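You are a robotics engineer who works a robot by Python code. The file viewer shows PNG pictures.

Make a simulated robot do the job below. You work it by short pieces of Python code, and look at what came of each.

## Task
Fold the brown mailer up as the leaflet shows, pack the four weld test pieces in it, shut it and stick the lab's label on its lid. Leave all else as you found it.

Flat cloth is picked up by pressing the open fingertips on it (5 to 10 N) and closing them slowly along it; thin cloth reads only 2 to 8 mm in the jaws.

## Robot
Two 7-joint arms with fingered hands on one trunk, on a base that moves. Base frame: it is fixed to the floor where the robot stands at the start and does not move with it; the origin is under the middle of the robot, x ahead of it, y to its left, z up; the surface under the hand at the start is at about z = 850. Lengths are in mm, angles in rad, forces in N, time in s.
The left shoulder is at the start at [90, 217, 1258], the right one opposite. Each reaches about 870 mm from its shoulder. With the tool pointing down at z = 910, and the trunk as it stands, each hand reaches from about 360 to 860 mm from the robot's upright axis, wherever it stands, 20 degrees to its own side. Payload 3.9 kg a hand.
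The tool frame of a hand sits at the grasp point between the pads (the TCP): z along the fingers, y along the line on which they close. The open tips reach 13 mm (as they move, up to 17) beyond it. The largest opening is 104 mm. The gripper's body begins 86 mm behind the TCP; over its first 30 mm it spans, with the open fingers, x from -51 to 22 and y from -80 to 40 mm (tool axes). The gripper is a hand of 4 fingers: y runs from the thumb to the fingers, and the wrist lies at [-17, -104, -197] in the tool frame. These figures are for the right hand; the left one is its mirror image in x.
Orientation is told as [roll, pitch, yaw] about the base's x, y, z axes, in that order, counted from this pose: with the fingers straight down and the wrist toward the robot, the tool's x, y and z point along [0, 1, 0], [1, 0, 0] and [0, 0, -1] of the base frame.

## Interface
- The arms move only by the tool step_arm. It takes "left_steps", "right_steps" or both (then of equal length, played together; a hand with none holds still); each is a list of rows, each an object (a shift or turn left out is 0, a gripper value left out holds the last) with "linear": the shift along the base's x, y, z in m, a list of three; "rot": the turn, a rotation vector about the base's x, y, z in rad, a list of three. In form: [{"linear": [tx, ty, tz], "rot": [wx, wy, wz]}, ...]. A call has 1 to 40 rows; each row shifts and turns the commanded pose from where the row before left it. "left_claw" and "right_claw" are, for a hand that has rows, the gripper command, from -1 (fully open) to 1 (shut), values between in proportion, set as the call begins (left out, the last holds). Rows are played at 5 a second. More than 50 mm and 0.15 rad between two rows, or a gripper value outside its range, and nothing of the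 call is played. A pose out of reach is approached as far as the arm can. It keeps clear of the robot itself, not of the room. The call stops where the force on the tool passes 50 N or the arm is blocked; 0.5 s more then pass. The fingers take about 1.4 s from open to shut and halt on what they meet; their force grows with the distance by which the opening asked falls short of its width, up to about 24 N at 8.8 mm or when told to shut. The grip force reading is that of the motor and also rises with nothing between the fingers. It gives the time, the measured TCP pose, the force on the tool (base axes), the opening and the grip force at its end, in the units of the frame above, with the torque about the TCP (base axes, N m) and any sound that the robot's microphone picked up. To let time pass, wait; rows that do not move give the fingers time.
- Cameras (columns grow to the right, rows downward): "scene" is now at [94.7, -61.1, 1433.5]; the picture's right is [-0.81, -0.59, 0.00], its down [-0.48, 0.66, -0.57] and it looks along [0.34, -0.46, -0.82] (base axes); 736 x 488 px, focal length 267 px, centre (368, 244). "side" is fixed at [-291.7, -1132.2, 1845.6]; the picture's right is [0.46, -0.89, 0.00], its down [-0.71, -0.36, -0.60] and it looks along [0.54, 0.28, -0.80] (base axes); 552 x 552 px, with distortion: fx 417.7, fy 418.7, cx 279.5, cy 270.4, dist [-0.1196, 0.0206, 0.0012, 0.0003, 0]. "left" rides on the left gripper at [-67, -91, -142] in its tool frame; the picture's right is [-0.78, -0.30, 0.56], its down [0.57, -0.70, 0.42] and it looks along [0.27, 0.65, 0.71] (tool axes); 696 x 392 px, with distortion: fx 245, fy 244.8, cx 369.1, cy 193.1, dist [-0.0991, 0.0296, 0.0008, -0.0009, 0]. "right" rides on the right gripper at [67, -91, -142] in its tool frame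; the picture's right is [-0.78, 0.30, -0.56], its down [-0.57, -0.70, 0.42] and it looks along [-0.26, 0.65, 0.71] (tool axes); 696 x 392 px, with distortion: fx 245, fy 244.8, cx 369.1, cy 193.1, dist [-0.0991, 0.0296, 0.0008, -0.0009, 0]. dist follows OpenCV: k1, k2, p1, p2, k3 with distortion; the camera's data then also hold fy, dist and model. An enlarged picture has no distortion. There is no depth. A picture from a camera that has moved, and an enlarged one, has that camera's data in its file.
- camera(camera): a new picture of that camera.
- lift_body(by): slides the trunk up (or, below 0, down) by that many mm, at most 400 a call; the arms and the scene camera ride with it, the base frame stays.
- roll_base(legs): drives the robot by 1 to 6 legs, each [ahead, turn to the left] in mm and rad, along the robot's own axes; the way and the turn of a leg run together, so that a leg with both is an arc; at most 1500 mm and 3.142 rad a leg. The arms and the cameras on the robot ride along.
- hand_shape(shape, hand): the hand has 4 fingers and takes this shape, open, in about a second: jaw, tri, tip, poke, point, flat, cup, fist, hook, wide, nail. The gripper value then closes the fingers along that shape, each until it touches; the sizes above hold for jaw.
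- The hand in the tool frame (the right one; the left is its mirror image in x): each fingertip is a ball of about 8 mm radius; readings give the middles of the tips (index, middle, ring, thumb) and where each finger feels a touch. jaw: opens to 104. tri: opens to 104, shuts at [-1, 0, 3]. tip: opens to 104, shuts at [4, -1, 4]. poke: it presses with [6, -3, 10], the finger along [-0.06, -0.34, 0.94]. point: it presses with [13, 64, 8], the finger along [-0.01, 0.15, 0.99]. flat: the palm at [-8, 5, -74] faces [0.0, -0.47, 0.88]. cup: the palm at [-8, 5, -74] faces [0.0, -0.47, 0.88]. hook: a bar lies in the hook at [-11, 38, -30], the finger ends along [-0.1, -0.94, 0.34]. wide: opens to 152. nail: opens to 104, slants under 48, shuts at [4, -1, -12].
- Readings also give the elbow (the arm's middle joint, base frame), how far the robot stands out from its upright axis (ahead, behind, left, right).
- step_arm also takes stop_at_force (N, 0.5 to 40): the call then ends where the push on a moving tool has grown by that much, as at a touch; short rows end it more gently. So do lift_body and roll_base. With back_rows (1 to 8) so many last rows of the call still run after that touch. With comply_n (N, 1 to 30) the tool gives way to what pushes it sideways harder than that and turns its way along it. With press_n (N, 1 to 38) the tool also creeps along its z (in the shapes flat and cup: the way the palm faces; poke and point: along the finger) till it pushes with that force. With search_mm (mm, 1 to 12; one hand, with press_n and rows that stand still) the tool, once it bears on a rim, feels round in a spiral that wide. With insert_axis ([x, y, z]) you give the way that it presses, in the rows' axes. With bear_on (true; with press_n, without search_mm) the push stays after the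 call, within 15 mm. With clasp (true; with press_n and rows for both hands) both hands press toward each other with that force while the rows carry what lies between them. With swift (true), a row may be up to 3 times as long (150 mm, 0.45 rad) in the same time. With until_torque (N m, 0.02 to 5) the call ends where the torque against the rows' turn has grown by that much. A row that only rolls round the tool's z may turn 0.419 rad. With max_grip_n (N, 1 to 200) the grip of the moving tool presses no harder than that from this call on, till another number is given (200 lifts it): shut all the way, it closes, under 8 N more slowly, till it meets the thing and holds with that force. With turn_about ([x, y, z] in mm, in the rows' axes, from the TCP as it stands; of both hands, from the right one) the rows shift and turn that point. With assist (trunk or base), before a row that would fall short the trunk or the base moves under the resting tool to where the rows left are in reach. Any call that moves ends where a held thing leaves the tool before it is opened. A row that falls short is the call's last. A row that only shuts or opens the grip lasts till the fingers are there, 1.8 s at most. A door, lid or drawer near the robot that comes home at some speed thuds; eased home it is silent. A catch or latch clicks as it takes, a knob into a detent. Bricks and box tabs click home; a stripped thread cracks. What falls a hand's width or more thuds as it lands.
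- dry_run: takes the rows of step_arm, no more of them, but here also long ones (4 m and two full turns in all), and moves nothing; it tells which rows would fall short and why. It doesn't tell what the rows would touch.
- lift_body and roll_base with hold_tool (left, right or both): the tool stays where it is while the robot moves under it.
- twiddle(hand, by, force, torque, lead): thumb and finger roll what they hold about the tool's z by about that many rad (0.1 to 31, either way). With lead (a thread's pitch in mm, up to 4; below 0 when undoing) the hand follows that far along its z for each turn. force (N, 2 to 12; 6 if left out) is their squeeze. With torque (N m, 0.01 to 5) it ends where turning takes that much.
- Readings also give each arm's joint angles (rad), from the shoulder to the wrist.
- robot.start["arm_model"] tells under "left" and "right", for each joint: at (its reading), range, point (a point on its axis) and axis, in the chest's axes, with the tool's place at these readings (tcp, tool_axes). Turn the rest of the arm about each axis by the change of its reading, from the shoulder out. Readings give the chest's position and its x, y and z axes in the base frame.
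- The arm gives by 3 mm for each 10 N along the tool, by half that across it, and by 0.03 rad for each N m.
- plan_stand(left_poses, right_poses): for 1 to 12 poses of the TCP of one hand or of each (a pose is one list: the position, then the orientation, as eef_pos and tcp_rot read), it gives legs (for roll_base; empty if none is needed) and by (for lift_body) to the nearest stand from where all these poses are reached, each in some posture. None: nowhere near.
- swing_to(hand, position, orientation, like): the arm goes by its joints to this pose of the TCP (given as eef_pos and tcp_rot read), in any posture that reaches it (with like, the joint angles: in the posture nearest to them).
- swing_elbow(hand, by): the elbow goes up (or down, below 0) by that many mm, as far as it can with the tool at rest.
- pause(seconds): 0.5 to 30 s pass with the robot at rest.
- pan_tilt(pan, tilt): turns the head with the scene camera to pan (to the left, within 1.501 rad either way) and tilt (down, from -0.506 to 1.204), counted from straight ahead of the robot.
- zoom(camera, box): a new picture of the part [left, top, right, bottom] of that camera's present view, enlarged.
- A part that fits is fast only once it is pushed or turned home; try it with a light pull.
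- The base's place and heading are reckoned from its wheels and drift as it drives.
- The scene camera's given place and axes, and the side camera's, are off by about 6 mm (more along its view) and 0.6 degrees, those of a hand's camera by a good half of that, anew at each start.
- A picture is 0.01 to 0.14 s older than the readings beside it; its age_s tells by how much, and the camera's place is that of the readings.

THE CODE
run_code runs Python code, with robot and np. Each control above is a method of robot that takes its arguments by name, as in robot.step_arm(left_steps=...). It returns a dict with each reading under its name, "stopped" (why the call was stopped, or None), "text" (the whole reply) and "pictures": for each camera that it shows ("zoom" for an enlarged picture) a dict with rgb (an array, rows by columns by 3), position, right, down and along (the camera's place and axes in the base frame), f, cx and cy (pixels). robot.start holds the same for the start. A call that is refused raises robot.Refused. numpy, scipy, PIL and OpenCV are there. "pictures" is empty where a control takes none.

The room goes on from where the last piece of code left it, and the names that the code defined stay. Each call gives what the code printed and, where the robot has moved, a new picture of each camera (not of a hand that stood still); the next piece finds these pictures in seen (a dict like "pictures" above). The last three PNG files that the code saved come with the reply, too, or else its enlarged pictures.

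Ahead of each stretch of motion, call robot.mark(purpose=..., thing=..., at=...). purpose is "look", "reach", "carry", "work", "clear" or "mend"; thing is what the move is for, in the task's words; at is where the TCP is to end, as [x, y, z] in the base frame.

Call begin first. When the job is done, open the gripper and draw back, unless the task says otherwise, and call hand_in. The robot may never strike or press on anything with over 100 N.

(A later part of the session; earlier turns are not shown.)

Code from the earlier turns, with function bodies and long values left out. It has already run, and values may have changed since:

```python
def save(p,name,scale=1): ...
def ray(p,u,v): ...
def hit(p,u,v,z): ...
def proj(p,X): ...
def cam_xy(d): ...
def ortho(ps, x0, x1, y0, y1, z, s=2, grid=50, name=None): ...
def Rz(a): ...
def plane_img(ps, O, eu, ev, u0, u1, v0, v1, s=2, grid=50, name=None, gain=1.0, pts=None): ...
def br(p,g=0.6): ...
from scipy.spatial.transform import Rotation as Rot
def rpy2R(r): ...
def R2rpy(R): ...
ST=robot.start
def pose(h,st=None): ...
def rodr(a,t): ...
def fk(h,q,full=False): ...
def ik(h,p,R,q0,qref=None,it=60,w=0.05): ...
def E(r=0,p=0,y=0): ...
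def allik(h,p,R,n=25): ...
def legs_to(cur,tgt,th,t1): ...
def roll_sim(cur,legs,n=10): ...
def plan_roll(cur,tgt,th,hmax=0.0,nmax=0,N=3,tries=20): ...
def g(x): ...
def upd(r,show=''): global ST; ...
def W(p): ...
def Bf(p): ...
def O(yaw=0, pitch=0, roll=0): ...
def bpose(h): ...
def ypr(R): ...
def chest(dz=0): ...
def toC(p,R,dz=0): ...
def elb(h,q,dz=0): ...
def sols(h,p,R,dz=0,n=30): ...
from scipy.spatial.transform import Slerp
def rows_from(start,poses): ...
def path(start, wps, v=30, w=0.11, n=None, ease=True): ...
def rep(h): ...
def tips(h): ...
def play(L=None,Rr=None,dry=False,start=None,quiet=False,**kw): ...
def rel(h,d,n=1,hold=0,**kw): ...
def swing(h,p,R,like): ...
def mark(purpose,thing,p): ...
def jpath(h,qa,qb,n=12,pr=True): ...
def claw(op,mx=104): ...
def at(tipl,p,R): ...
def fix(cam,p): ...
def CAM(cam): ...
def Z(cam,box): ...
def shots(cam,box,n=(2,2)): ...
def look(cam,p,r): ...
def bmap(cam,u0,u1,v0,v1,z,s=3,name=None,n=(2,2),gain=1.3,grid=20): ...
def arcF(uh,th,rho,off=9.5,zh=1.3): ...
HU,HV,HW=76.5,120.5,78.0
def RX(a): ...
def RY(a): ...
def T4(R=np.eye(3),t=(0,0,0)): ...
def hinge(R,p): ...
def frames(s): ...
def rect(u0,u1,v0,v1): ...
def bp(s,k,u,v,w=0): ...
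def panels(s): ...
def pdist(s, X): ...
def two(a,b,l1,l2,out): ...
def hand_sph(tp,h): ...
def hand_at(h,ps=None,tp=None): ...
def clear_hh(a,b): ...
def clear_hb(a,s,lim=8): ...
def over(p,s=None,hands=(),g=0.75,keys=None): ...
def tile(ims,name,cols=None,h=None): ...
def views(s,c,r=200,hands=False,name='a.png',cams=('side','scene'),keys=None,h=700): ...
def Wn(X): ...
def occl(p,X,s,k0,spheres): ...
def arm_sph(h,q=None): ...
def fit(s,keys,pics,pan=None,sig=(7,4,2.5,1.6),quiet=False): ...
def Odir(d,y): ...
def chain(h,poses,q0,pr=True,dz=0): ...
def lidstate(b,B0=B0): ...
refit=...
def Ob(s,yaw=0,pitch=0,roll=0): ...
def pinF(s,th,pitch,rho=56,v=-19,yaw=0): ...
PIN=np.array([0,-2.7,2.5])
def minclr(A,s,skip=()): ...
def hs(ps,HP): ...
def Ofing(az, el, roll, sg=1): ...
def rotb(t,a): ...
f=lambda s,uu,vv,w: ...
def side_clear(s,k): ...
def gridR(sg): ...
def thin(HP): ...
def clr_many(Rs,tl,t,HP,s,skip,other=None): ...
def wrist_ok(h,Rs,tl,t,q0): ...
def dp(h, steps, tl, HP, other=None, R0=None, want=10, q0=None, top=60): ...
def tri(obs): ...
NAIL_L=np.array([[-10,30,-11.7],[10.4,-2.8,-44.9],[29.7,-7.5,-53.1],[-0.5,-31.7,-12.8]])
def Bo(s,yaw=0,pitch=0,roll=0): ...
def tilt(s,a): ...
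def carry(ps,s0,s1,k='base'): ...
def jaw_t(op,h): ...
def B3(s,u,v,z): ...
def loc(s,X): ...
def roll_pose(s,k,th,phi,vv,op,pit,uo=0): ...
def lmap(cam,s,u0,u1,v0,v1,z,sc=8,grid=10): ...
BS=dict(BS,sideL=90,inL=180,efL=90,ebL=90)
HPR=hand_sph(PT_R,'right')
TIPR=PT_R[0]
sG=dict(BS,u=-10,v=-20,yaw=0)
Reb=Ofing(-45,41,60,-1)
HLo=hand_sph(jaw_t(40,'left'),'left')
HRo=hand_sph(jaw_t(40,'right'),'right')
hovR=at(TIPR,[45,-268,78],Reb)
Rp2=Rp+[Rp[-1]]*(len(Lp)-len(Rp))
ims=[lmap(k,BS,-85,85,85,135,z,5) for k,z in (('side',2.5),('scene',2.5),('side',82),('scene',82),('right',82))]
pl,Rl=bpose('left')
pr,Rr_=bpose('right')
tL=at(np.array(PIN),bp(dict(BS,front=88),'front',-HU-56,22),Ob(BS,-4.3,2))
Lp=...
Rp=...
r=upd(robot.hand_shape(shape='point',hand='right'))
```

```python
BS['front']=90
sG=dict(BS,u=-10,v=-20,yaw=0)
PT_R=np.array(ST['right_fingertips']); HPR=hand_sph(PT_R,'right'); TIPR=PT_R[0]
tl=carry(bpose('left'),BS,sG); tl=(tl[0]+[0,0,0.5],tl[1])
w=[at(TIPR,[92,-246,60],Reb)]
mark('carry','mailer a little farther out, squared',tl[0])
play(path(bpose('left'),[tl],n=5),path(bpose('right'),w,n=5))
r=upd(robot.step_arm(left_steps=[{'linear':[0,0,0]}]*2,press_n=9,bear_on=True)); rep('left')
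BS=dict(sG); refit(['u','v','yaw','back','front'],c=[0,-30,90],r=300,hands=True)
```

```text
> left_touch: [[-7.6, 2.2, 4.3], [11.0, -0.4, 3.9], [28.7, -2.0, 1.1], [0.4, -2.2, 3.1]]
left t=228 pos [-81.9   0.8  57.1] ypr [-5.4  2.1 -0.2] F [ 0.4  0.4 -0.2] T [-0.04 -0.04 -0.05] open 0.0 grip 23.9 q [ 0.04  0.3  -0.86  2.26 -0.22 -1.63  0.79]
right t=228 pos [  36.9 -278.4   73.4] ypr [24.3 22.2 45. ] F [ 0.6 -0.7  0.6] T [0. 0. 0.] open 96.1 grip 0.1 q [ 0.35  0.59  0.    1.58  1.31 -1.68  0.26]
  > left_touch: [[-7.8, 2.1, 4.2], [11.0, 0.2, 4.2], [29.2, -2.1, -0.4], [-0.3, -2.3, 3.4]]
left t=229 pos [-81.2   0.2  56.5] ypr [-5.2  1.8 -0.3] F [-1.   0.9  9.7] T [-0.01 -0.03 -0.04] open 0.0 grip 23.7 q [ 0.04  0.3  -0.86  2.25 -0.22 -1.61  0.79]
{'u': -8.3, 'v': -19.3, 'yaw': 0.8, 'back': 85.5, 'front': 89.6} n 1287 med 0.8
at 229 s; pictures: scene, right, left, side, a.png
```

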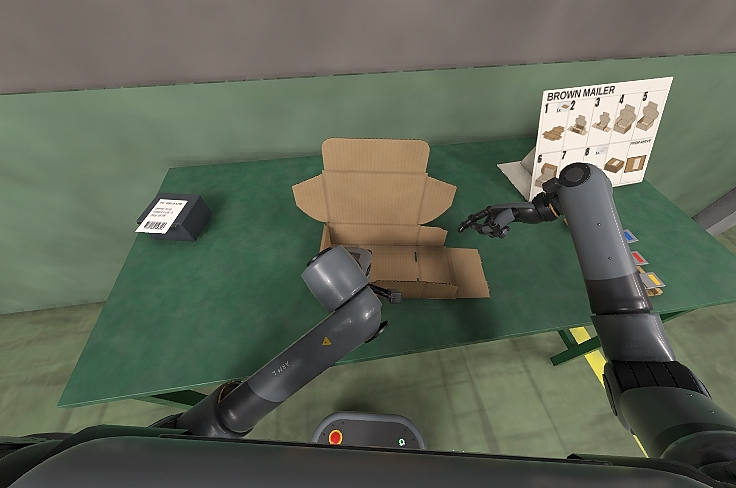

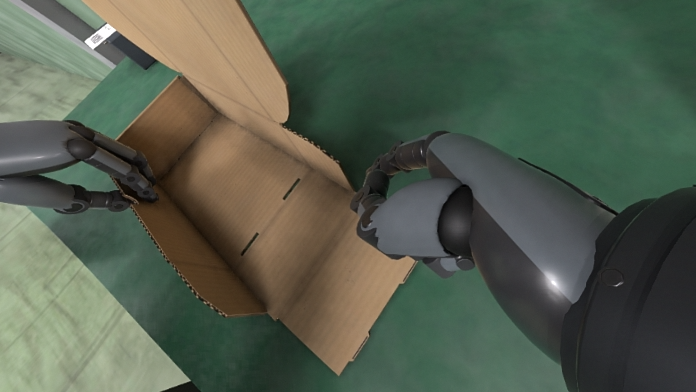

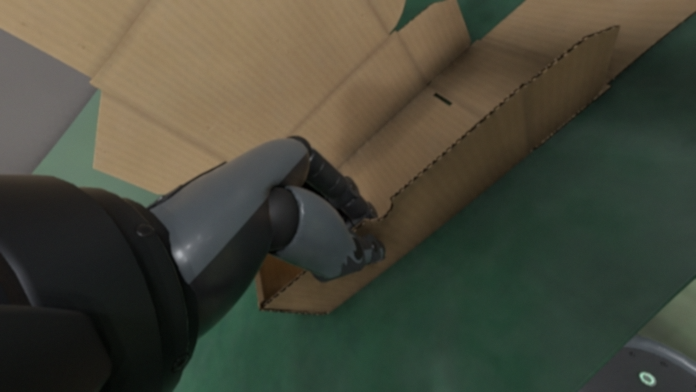

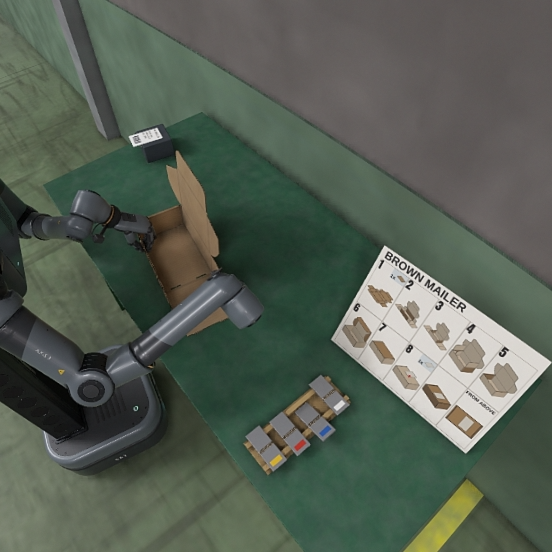

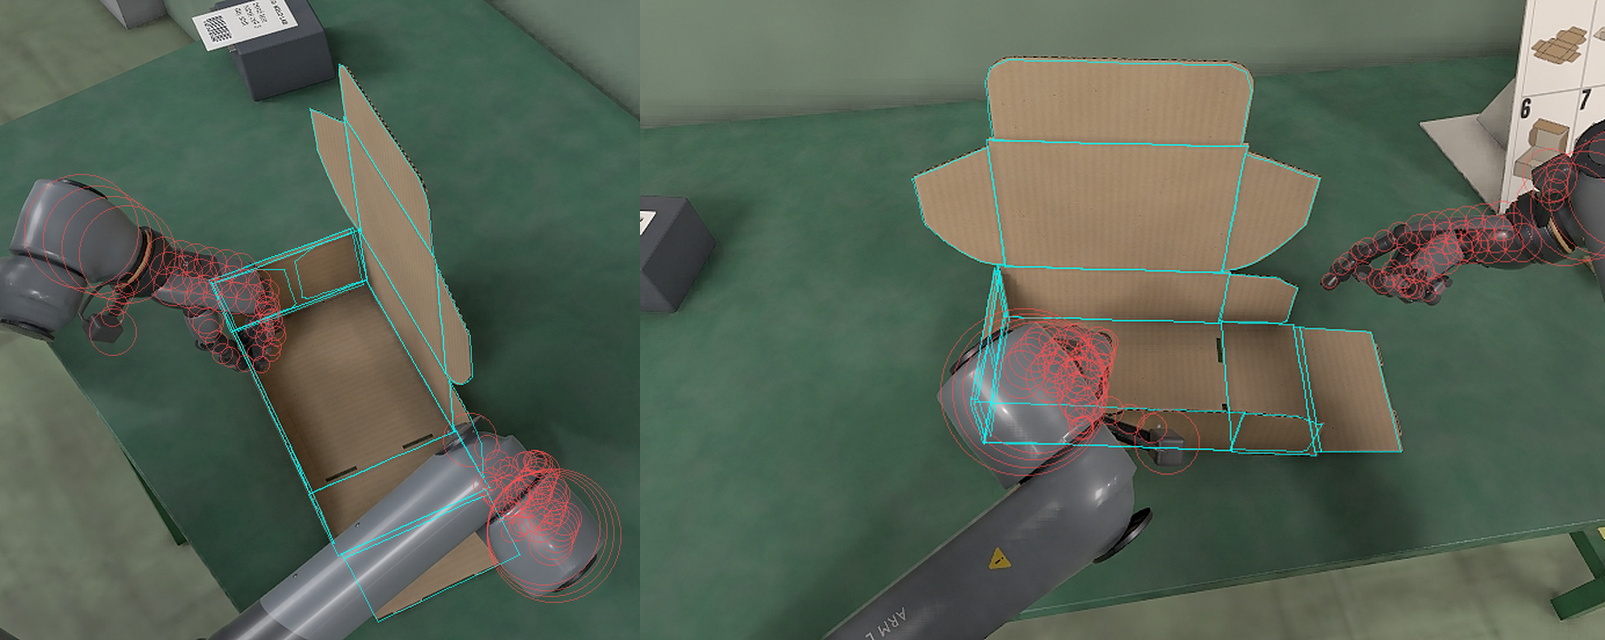

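```python
PT_R=np.array(ST['right_fingertips']); print(PT_R); HPR=hand_sph(PT_R,'right'); TIPR=PT_R[0]
Yb=Rz(np.radians(BS['yaw'])); Reb=Yb@Ofing(-45,41,60,-1); Ref=Yb@Ofing(10,70,150,-1); LH=hand_at('left')
def earp(k,a,R,vv=172,s=None): return at(TIPR,bp(dict(s or BS,**{k:a}),k,123.5*(1 if k[1]=='b' else -1),-vv,-9.3),R)
wB=[at(TIPR,B3(BS,103,-200,50),Reb)]+[earp('ebR',a,Reb) for a in (-6,20,45,70,95,121)]
for a,ps in zip((0,0,20,45,70,95,121),wB): print(a,loc(BS,ps[0]+ps[1]@TIPR).round(),clear_hb(hs(ps,HPR),dict(BS,ebR=a),7),clear_hh(hs(ps,HPR),LH))
PB=path(bpose('right'),wB,v=16)
wB2=[earp('ebR',a,Reb) for a in (100,80)]+[at(TIPR,B3(BS,15,-160,70),Reb)]
Rm=Slerp([0,1],Rot.from_matrix([Reb,Ref]))([0.35,0.8]).as_matrix()
wF=[at(TIPR,B3(BS,-25,-205,72),Rm[0]),at(TIPR,B3(BS,-85,-216,60),Rm[1]),at(TIPR,B3(BS,-102,-196,51),Ref)]+[earp('efR',a,Ref) for a in (-6,20,45,70,95,121)]
PB2=path(wB[-1],wB2+wF[:4],v=24)
for ps in PB2: print(loc(BS,ps[0]+ps[1]@TIPR).round(),minclr(hs(ps,HPR),dict(BS,ebR=88)))
PF=path(wF[3],wF[4:],v=16)
print(len(PB),len(PB2),len(PF))
r=robot.dry_run(right_steps=rows_from(bpose('right'),PB+PB2+PF)[:40]); print(r['text'].split('\n')[0])
_=chain('right',(PB+PB2+PF)[::3],ST['right_joint angles'])
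```

```text
[[ 13.6  62.8   0.5]
 [-11.3  -7.2 -55.7]
 [-29.8  -9.9 -62.6]
 [ 19.4  30.1 -26.1]]
0 [ 103. -200.   50.] [] (np.float64(240.0), 'idxtip', 'idx')
0 [  95. -171.   47.] ['ebR-idxtip 6'] (np.float64(212.6), 'idxtip', 'idx')
20 [  70. -172.   49.] ['ebR-idx 6', 'ebR-idxtip 0'] (np.float64(199.3), 'idxtip', 'idx')
45 [  49. -163.   51.] ['ebR-idx 7', 'ebR-idxtip 0'] (np.float64(180.3), 'idxtip', 'idx')
70 [  33. -145.   52.] ['ebR-idx 6', 'ebR-idxtip -0'] (np.float64(157.5), 'idxtip', 'idx')
95 [  26. -123.   52.] ['ebR-idx 4', 'ebR-idxtip 0'] (np.float64(134.6), 'idxtip', 'idx')
121 [ 29. -98.  52.] ['ebR-idx 2', 'ebR-idxtip 0'] (np.float64(116.3), 'idxtip', 'idx')
[  26. -111.   52.] (-7.8, 'ebR-idx')
[  27. -127.   52.] (-1.8, 'ebR-idxtip')
[  27. -143.   55.] (14.1, 'ebR-idxtip')
[  17. -157.   69.] (27.7, 'ebR-idxtip')
[   7. -172.   72.] (42.3, 'ebR-idxtip')
[  -5. -188.   73.] (56.5, 'efR-th')
[ -18. -201.   72.] (51.8, 'efR-idxtip')
[ -31. -207.   72.] (40.5, 'efR-idxtip')
[ -47. -212.   70.] (28.9, 'efR-idxtip')
[ -62. -215.   67.] (20.2, 'efR-idxtip')
[ -76. -217.   63.] (16.9, 'efR-idxtip')
[ -87. -216.   59.] (17.6, 'efR-idxtip')
[ -96. -208.   54.] (16.5, 'efR-idxtip')
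[-102. -197.   51.] (16.4, 'efR-idxtip')
[ -99. -185.   49.] (12.6, 'efR-idxtip')
[ -92. -171.   48.] (5.6, 'efR-idxtip')
13 16 9
every row is in reach
   [ 0.37  0.59 -0.02  1.57  1.31 -1.66  0.26] err 0 0.00 margin 0.35 elbow [-289. -409.  177.] wrist [  60. -427.  228.]
   [ 0.37  0.55 -0.1   1.61  1.28 -1.61  0.32] err 0 0.00 margin 0.40 elbow [-288. -398.  170.] wrist [  61. -386.  220.]
   [ 0.23  0.58 -0.09  1.8   1.3  -1.6   0.39] err 0 0.00 margin 0.41 elbow [-327. -410.  159.] wrist [  19. -378.  222.]
   [ 0.15  0.59 -0.14  1.96  1.27 -1.55  0.48] err 0 0.00 margin 0.45 elbow [-349. -412.  152.] wrist [ -11. -344.  225.]
   [ 0.18  0.58 -0.23  1.98  1.23 -1.5   0.55] err 0 0.00 margin 0.50 elbow [-341. -406.  151.] wrist [  -9. -309.  225.]
   [ 0.15  0.65 -0.15  1.96  1.33 -1.52  0.48] err 0 0.00 margin 0.49 elbow [-350. -428.  163.] wrist [ -11. -355.  228.]
   [-0.02  0.74 -0.    2.09  1.39 -1.49  0.28] err 0 0.00 margin 0.42 elbow [-398. -452.  173.] wrist [ -56. -399.  242.]
   [-0.26  0.73  0.13  2.22  1.4  -1.36 -0.11] err 0 0.00 margin 0.29 elbow [-468. -453.  177.] wrist [-120. -428.  227.]
   [-0.47  0.67  0.2   2.31  1.43 -1.23 -0.52] err 0 0.00 margin 0.21 elbow [-529. -437.  182.] wrist [-176. -437.  201.]
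   [-0.54  0.65  0.12  2.35  1.4  -1.09 -0.72] err 0 0.00 margin 0.16 elbow [-548. -427.  184.] wrist [-196. -412.  180.]
   [-0.43  0.68  0.04  2.3   1.36 -1.05 -0.65] err 0 0.00 margin 0.21 elbow [-517. -437.  178.] wrist [-167. -398.  179.]
   [-0.28  0.7  -0.08  2.23  1.29 -1.02 -0.56] err 0 0.00 margin 0.28 elbow [-475. -442.  168.] wrist [-129. -374.  179.]
   [-0.22  0.7  -0.21  2.24  1.16 -0.96 -0.44] err 0 0.00 margin 0.27 elbow [-457. -439.  163.] wrist [-121. -333.  179.]
at 229 s; pictures: scene, side
```

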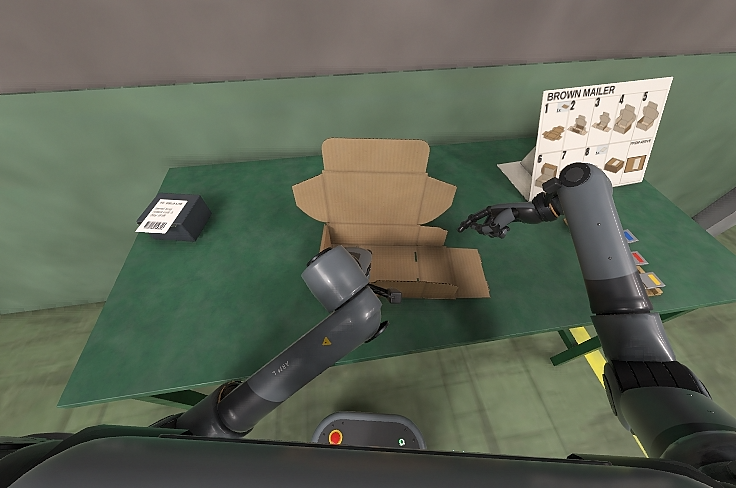

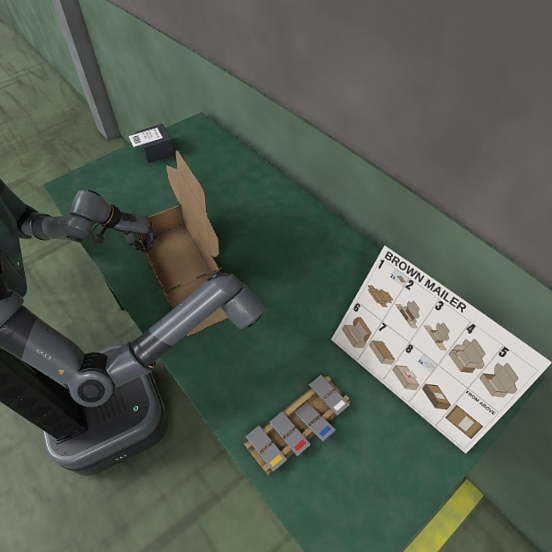

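```python
mark('work','right back ear in',wB[-1][0])
play(None,PB)
p1=[look(k,[20,-130,50],130) for k in ('scene','right')]
mark('reach','right front ear',wF[3][0])
play(None,path(bpose('right'),wB2+wF[:4],v=24))
BS['ebR']=88; rep('left')
refit(['u','v','yaw','back','front','ebR','efR'],c=[0,-70,70],r=220,hands=False)
tile(p1+[look(k,[20,-130,50],130) for k in ('scene','left')],'b.png',2,h=480)
```

```text
> left_touch: [[-8.7, 1.7, 4.8], [11.3, -0.3, 3.9], [28.4, -3.3, -0.2], [-0.1, -1.7, 3.2]]
  > right_touch: [[17.7, 68.5, 5.8], -, -, -]
right t=233 pos [ -27.7 -151.4   66.8] ypr [25.4 22.2 44.9] F [-1.1 -0.9 -0.5] T [-0.01 -0.02  0.01] open 0.0 grip 0.0 q [ 0.18  0.46 -0.17  1.96  1.16 -1.6   0.52]
  > left_touch: [[-7.8, 1.2, 3.6], [10.6, -1.1, 4.3], [28.6, -3.2, -1.0], [0.3, -1.8, 2.2]]
right t=236 pos [-125.8 -246.4   27.3] ypr [ 49.  -17.3  10.7] F [ 0.2 -0.2 -0.2] T [-0.01 -0.03  0.02] open 95.9 grip 0.1 q [-0.48  0.42  0.12  2.35  1.25 -1.27 -0.72]
left t=236 pos [-81.1   0.2  56.1] ypr [-5.2  1.8 -0.2] F [1.4 1.5 9.1] T [-0.01 -0.03 -0.05] open 0.0 grip 23.8 q [ 0.04  0.3  -0.86  2.26 -0.22 -1.62  0.79]
{'u': -8.9, 'v': -19.3, 'yaw': 0.7, 'back': 85.3, 'front': 89.9, 'ebR': 82.1, 'efR': -3.2} n 1159 med 0.9
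at 236 s; pictures: scene, right, side, a.png, b.png
```

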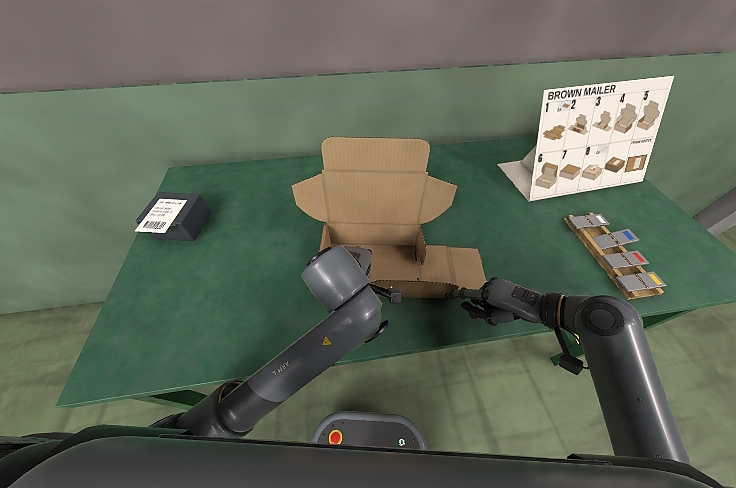

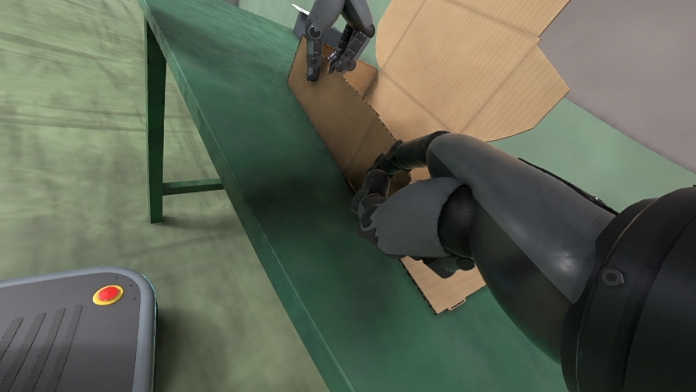

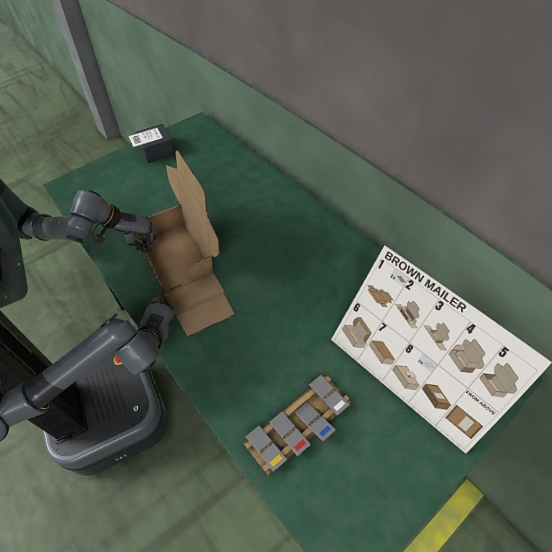

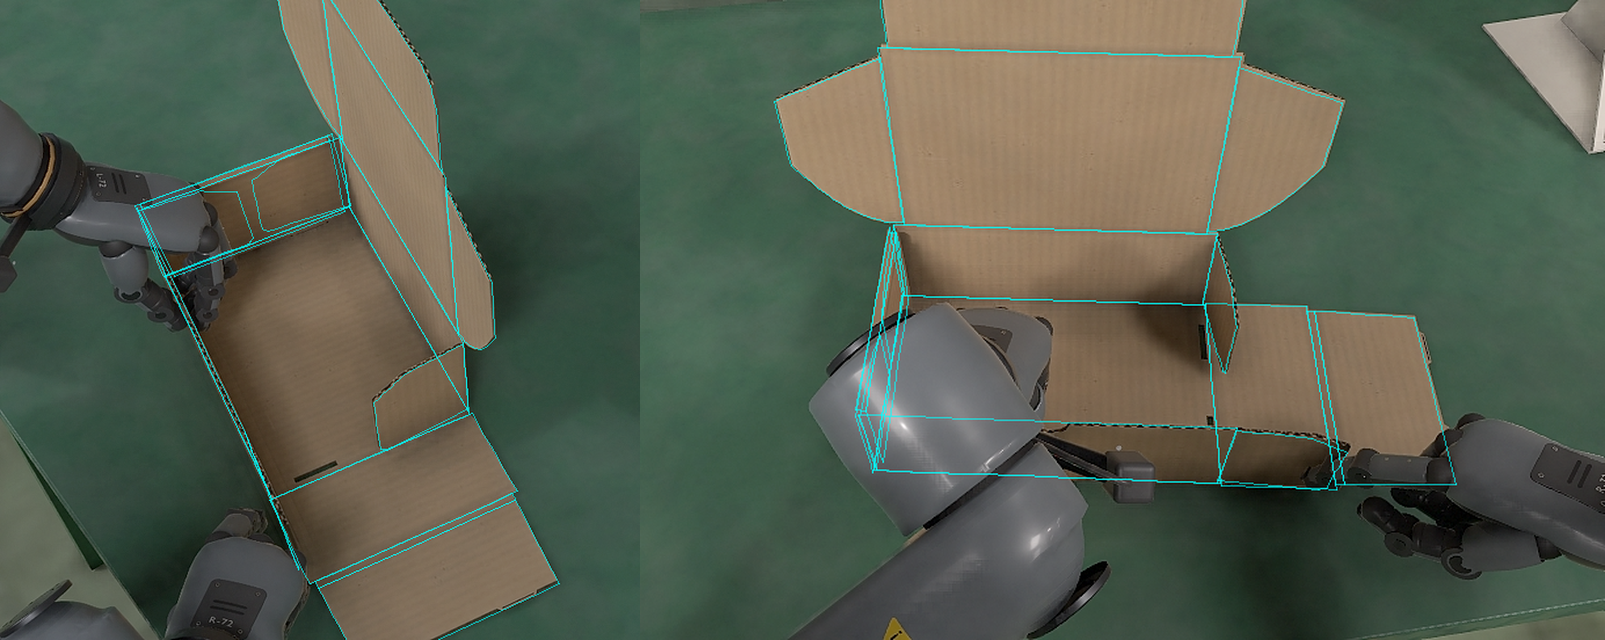

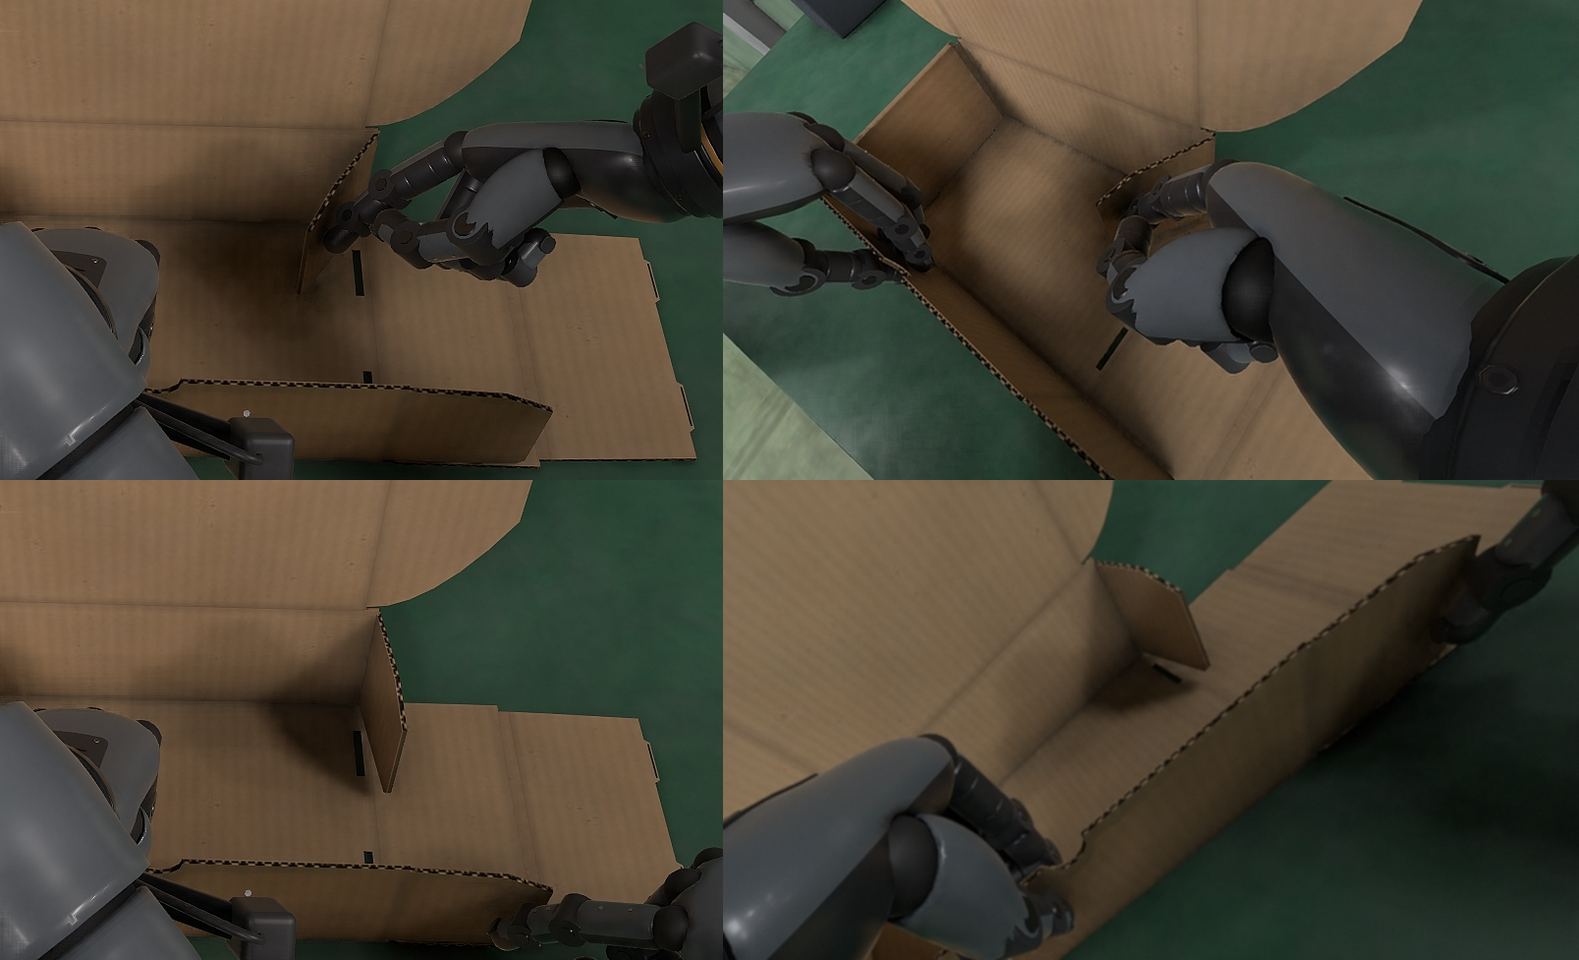

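```python
wF2=[earp('efR',a,Ref) for a in (20,45,70,95,112,127)]
for a,ps in zip((20,45,70,95,112,127),wF2): print(a,clear_hb(hs(ps,HPR),dict(BS,efR=a),7),clear_hh(hs(ps,HPR),hand_at('left'))[0])
mark('work','right front ear in',wF2[-1][0])
play(None,path(bpose('right'),wF2,v=16))
p1=[look(k,[-40,-130,50],130) for k in ('scene','left')]
THR=np.array(NAIL_L[3])*[-1,1,1]; NAIL_R=np.array(NAIL_L)*[-1,1,1]; HNR=hand_sph(NAIL_R,'right')
RinR=Ob(BS,82,-22)
hov=(B3(BS,-44,-285,48),RinR)
w=[earp('efR',a,Ref) for a in (105,84)]+[at(TIPR,B3(BS,-40,-165,58),Ob(BS,56,-18,7)),hov]
P=path(bpose('right'),w,v=24); print([minclr(hs(p,HPR),dict(BS,efR=90)) for p in P])
mark('reach','end of the right side panel',hov[0])
play(None,P)
BS['efR']=90
refit(['u','v','yaw','back','front','ebR','efR'],c=[0,-70,70],r=220,hands=False)
tile(p1+[look(k,[-30,-120,50],110) for k in ('scene','left')],'b.png',2,h=480)
```

```text
20 ['efR-idx 1', 'efR-idxtip -0'] 167.0
45 ['efR-idx 2', 'efR-idxtip -0'] 157.1
70 ['efR-idx 3', 'efR-idxtip -0'] 140.8
95 ['efR-idx 3', 'efR-idxtip 0'] 120.0
112 ['efR-idx 3', 'efR-idxtip 0'] 104.4
127 ['efR-idx 2', 'efR-idxtip 0', 'efR-thtip 7'] 90.8
  > left_touch: [[-8.3, 1.9, 4.2], [11.1, 0.5, 4.0], [29.2, -2.7, -0.5], [0.1, -1.9, 2.2]]
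  > right_touch: [[19.0, 67.2, 3.5], -, -, -]
right t=239 pos [ -63.9 -167.    27. ] ypr [ 49.1 -17.5  10. ] F [-0.  -1.4 -0.6] T [-0.04 -0.03 -0.06] open 0.0 grip 0.1 q [-0.25  0.37 -0.14  2.26  0.99 -1.2  -0.54]
[(-9.8, 'efR-idx'), (-2.9, 'efR-idxtip'), (16.4, 'efR-idxtip'), (35.3, 'efR-idxtip'), (51.4, 'sideR-idxtip'), (55.4, 'sideR-idxtip'), (58.3, 'inR-idxtip'), (59.9, 'inR-idxtip'), (60.5, 'inR-idxtip')]
  > left_touch: [[-8.2, 2.3, 4.3], [11.4, -1.6, 4.2], [29.3, -4.2, -0.2], [-0.3, -1.5, 1.9]]
right t=242 pos [ -48.8 -303.5   47.6] ypr [ 83.  -21.6  -0.2] F [-0.3  0.1 -0.6] T [-0.02 -0.01 -0.01] open 96.0 grip 0.1 q [-0.03  0.62  0.19  1.87  1.66 -1.62 -1.22]
{'u': -9.2, 'v': -19.9, 'yaw': 0.8, 'back': 85.3, 'front': 88.0, 'ebR': 83.4, 'efR': 83.7} n 1247 med 0.9
at 242 s; pictures: scene, right, side, a.png, b.png
```

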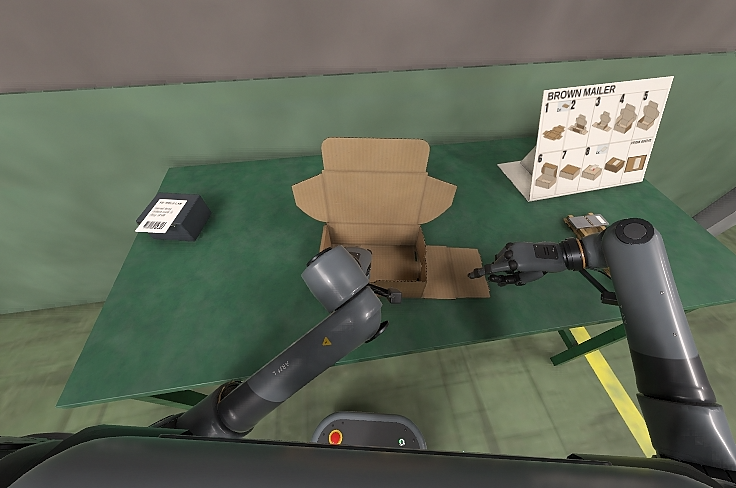

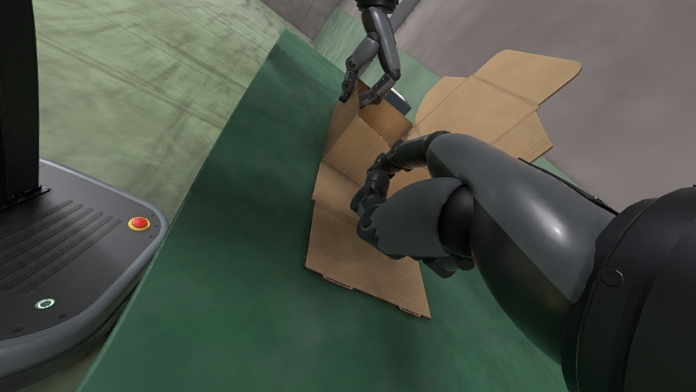

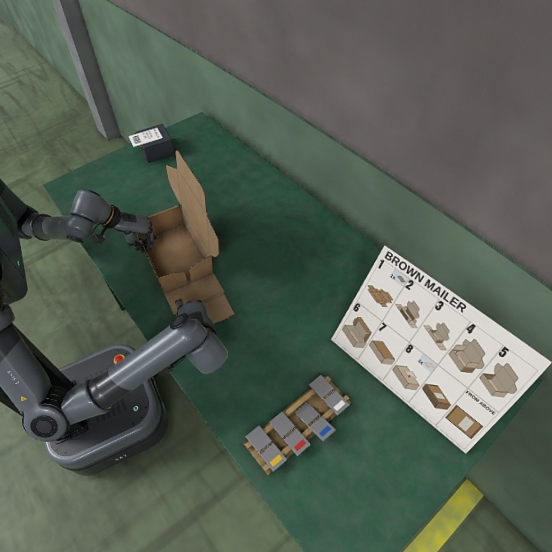

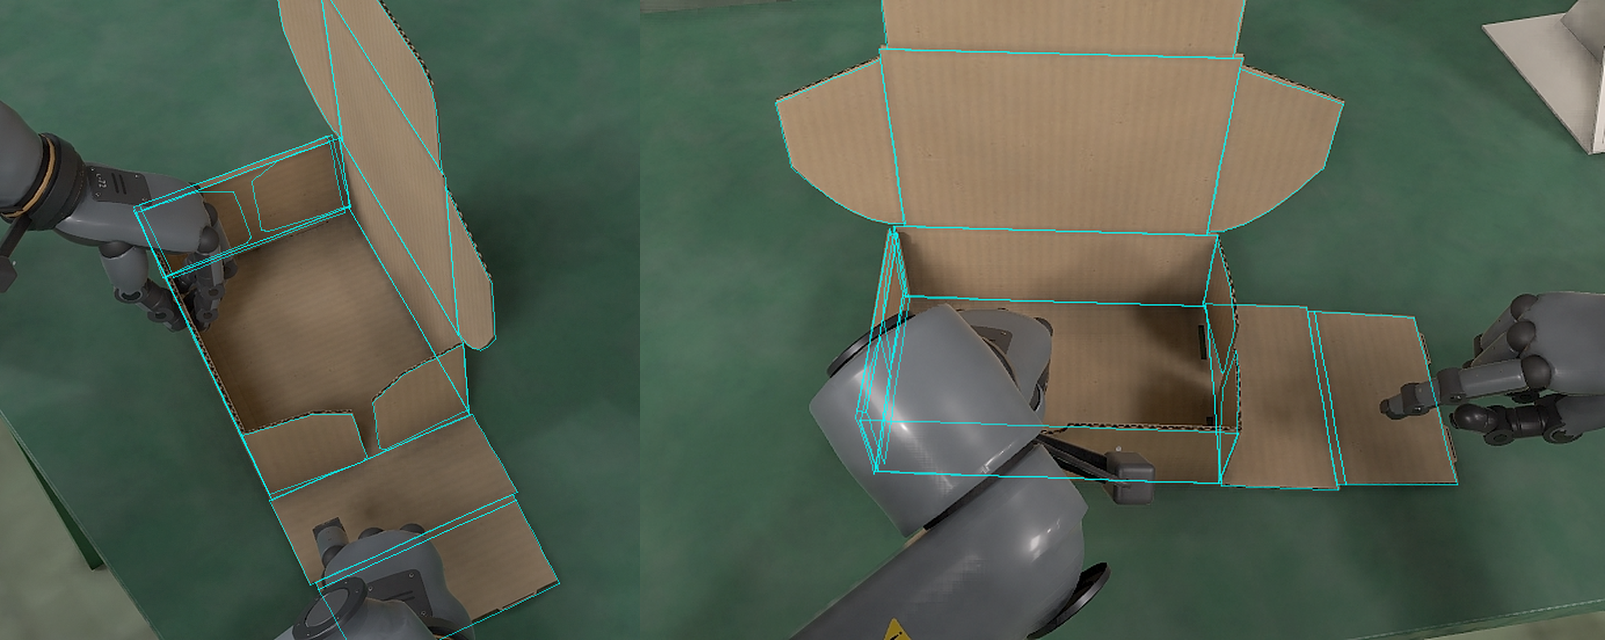

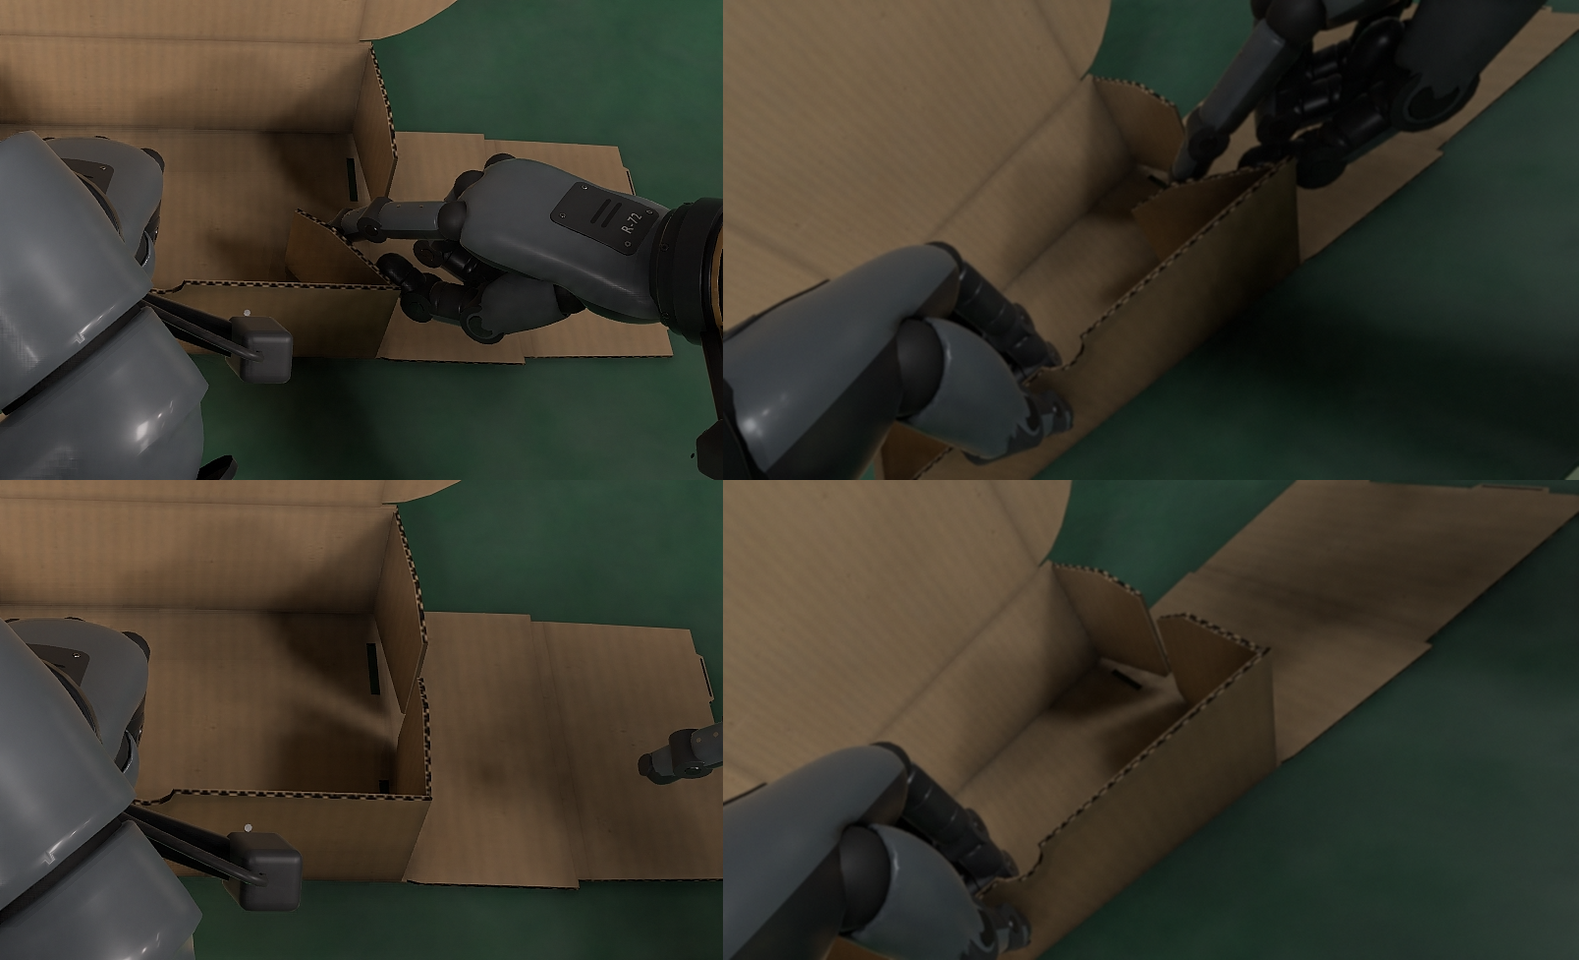

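```python
r=upd(robot.hand_shape(shape='nail',hand='right'))
RinR=Ob(BS,82,-23)
pre=at(THR,B3(BS,-50,-303,12.2),RinR)
g0=bpose('left')
Lp=[g0]*2+[(lambda p:(p[0]+[0,0,dz],p[1]))(carry(g0,BS,tilt(BS,a))) for a,dz in ((1,2),(3.5,3),(6.5,3),(9,3),(10.2,3))]
mark('work','tip the mailer to get under its right side',Lp[-1][0])
play(Lp,path(bpose('right'),[pre],n=7),right_claw=claw(46))
s=dict(tilt(BS,10),sideR=0)
pics=[look(k,[0,-60,60],330) for k in ('side','scene')]
s=fit(s,['u','v','yaw','pitch','z','roll','back','front'],pics,sig=(10,7,4,2.5))
sT=fit(s,['u','v','yaw','pitch','z','roll','back','front','sideR'],pics,sig=(4,2.5,1.6))
tile([over(p,sT,[hand_at('right')]) for p in pics],'a.png',2,h=700)
print([bp(sT,'inR',u,-283).round(1) for u in (-71,-50,0,71)]); print(tips('right').round(1))
tile([over(Z('right',[180,80,500,360]),sT)],'b.png')
```

```text
> left_touch: [[-8.5, 2.4, 3.9], [11.1, -0.6, 4.2], [29.3, -2.7, 0.3], [0.2, -1.9, 2.1]]
  > left_touch: [[-8.7, 1.2, 3.9], [10.6, -0.7, 3.9], [28.8, -3.3, -0.3], [-0.4, -2.8, 2.9]]
left t=245 pos [-68.7  -0.1  80.5] ypr [-5.7 12.1 -1.2] F [-0.6  0.1 -0.4] T [-0.05 -0.03  0.  ] open 0.0 grip 23.9 q [ 0.2   0.23 -0.74  2.21  0.03 -1.85  0.76]
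right t=245 pos [ -51.8 -290.7   13.9] ypr [ 82.7 -23.1   0.2] F [-1.2  0.7  0. ] T [ 0.01 -0.   -0.04] open 45.6 grip 0.1 q [-0.04  0.58  0.14  1.82  1.63 -1.58 -1.29]
{'u': -8.8, 'v': -20.4, 'yaw': 0.6, 'pitch': 8.7, 'z': 14.3, 'roll': 0.1, 'back': 84.7, 'front': 90.1} n 1329 med 0.6
{'u': -8.7, 'v': -20.6, 'yaw': 0.5, 'pitch': 8.6, 'z': 14.2, 'roll': -0.0, 'back': 84.7, 'front': 90.1, 'sideR': 0.1} n 1279 med 0.5
[array([ -76.4, -304.2,   26.4]), array([ -55.6, -304. ,   23.3]), array([  -6.2, -303.6,   15.8]), array([  64. , -303. ,    5.2])]
[[ -59.3 -267.8   37. ]
 [ -42.9 -312.5   54.8]
 [ -25.3 -322.1   60.8]
 [ -56.4 -325.    12.9]]
at 245 s; pictures: scene, right, left, side, a.png, b.png
```

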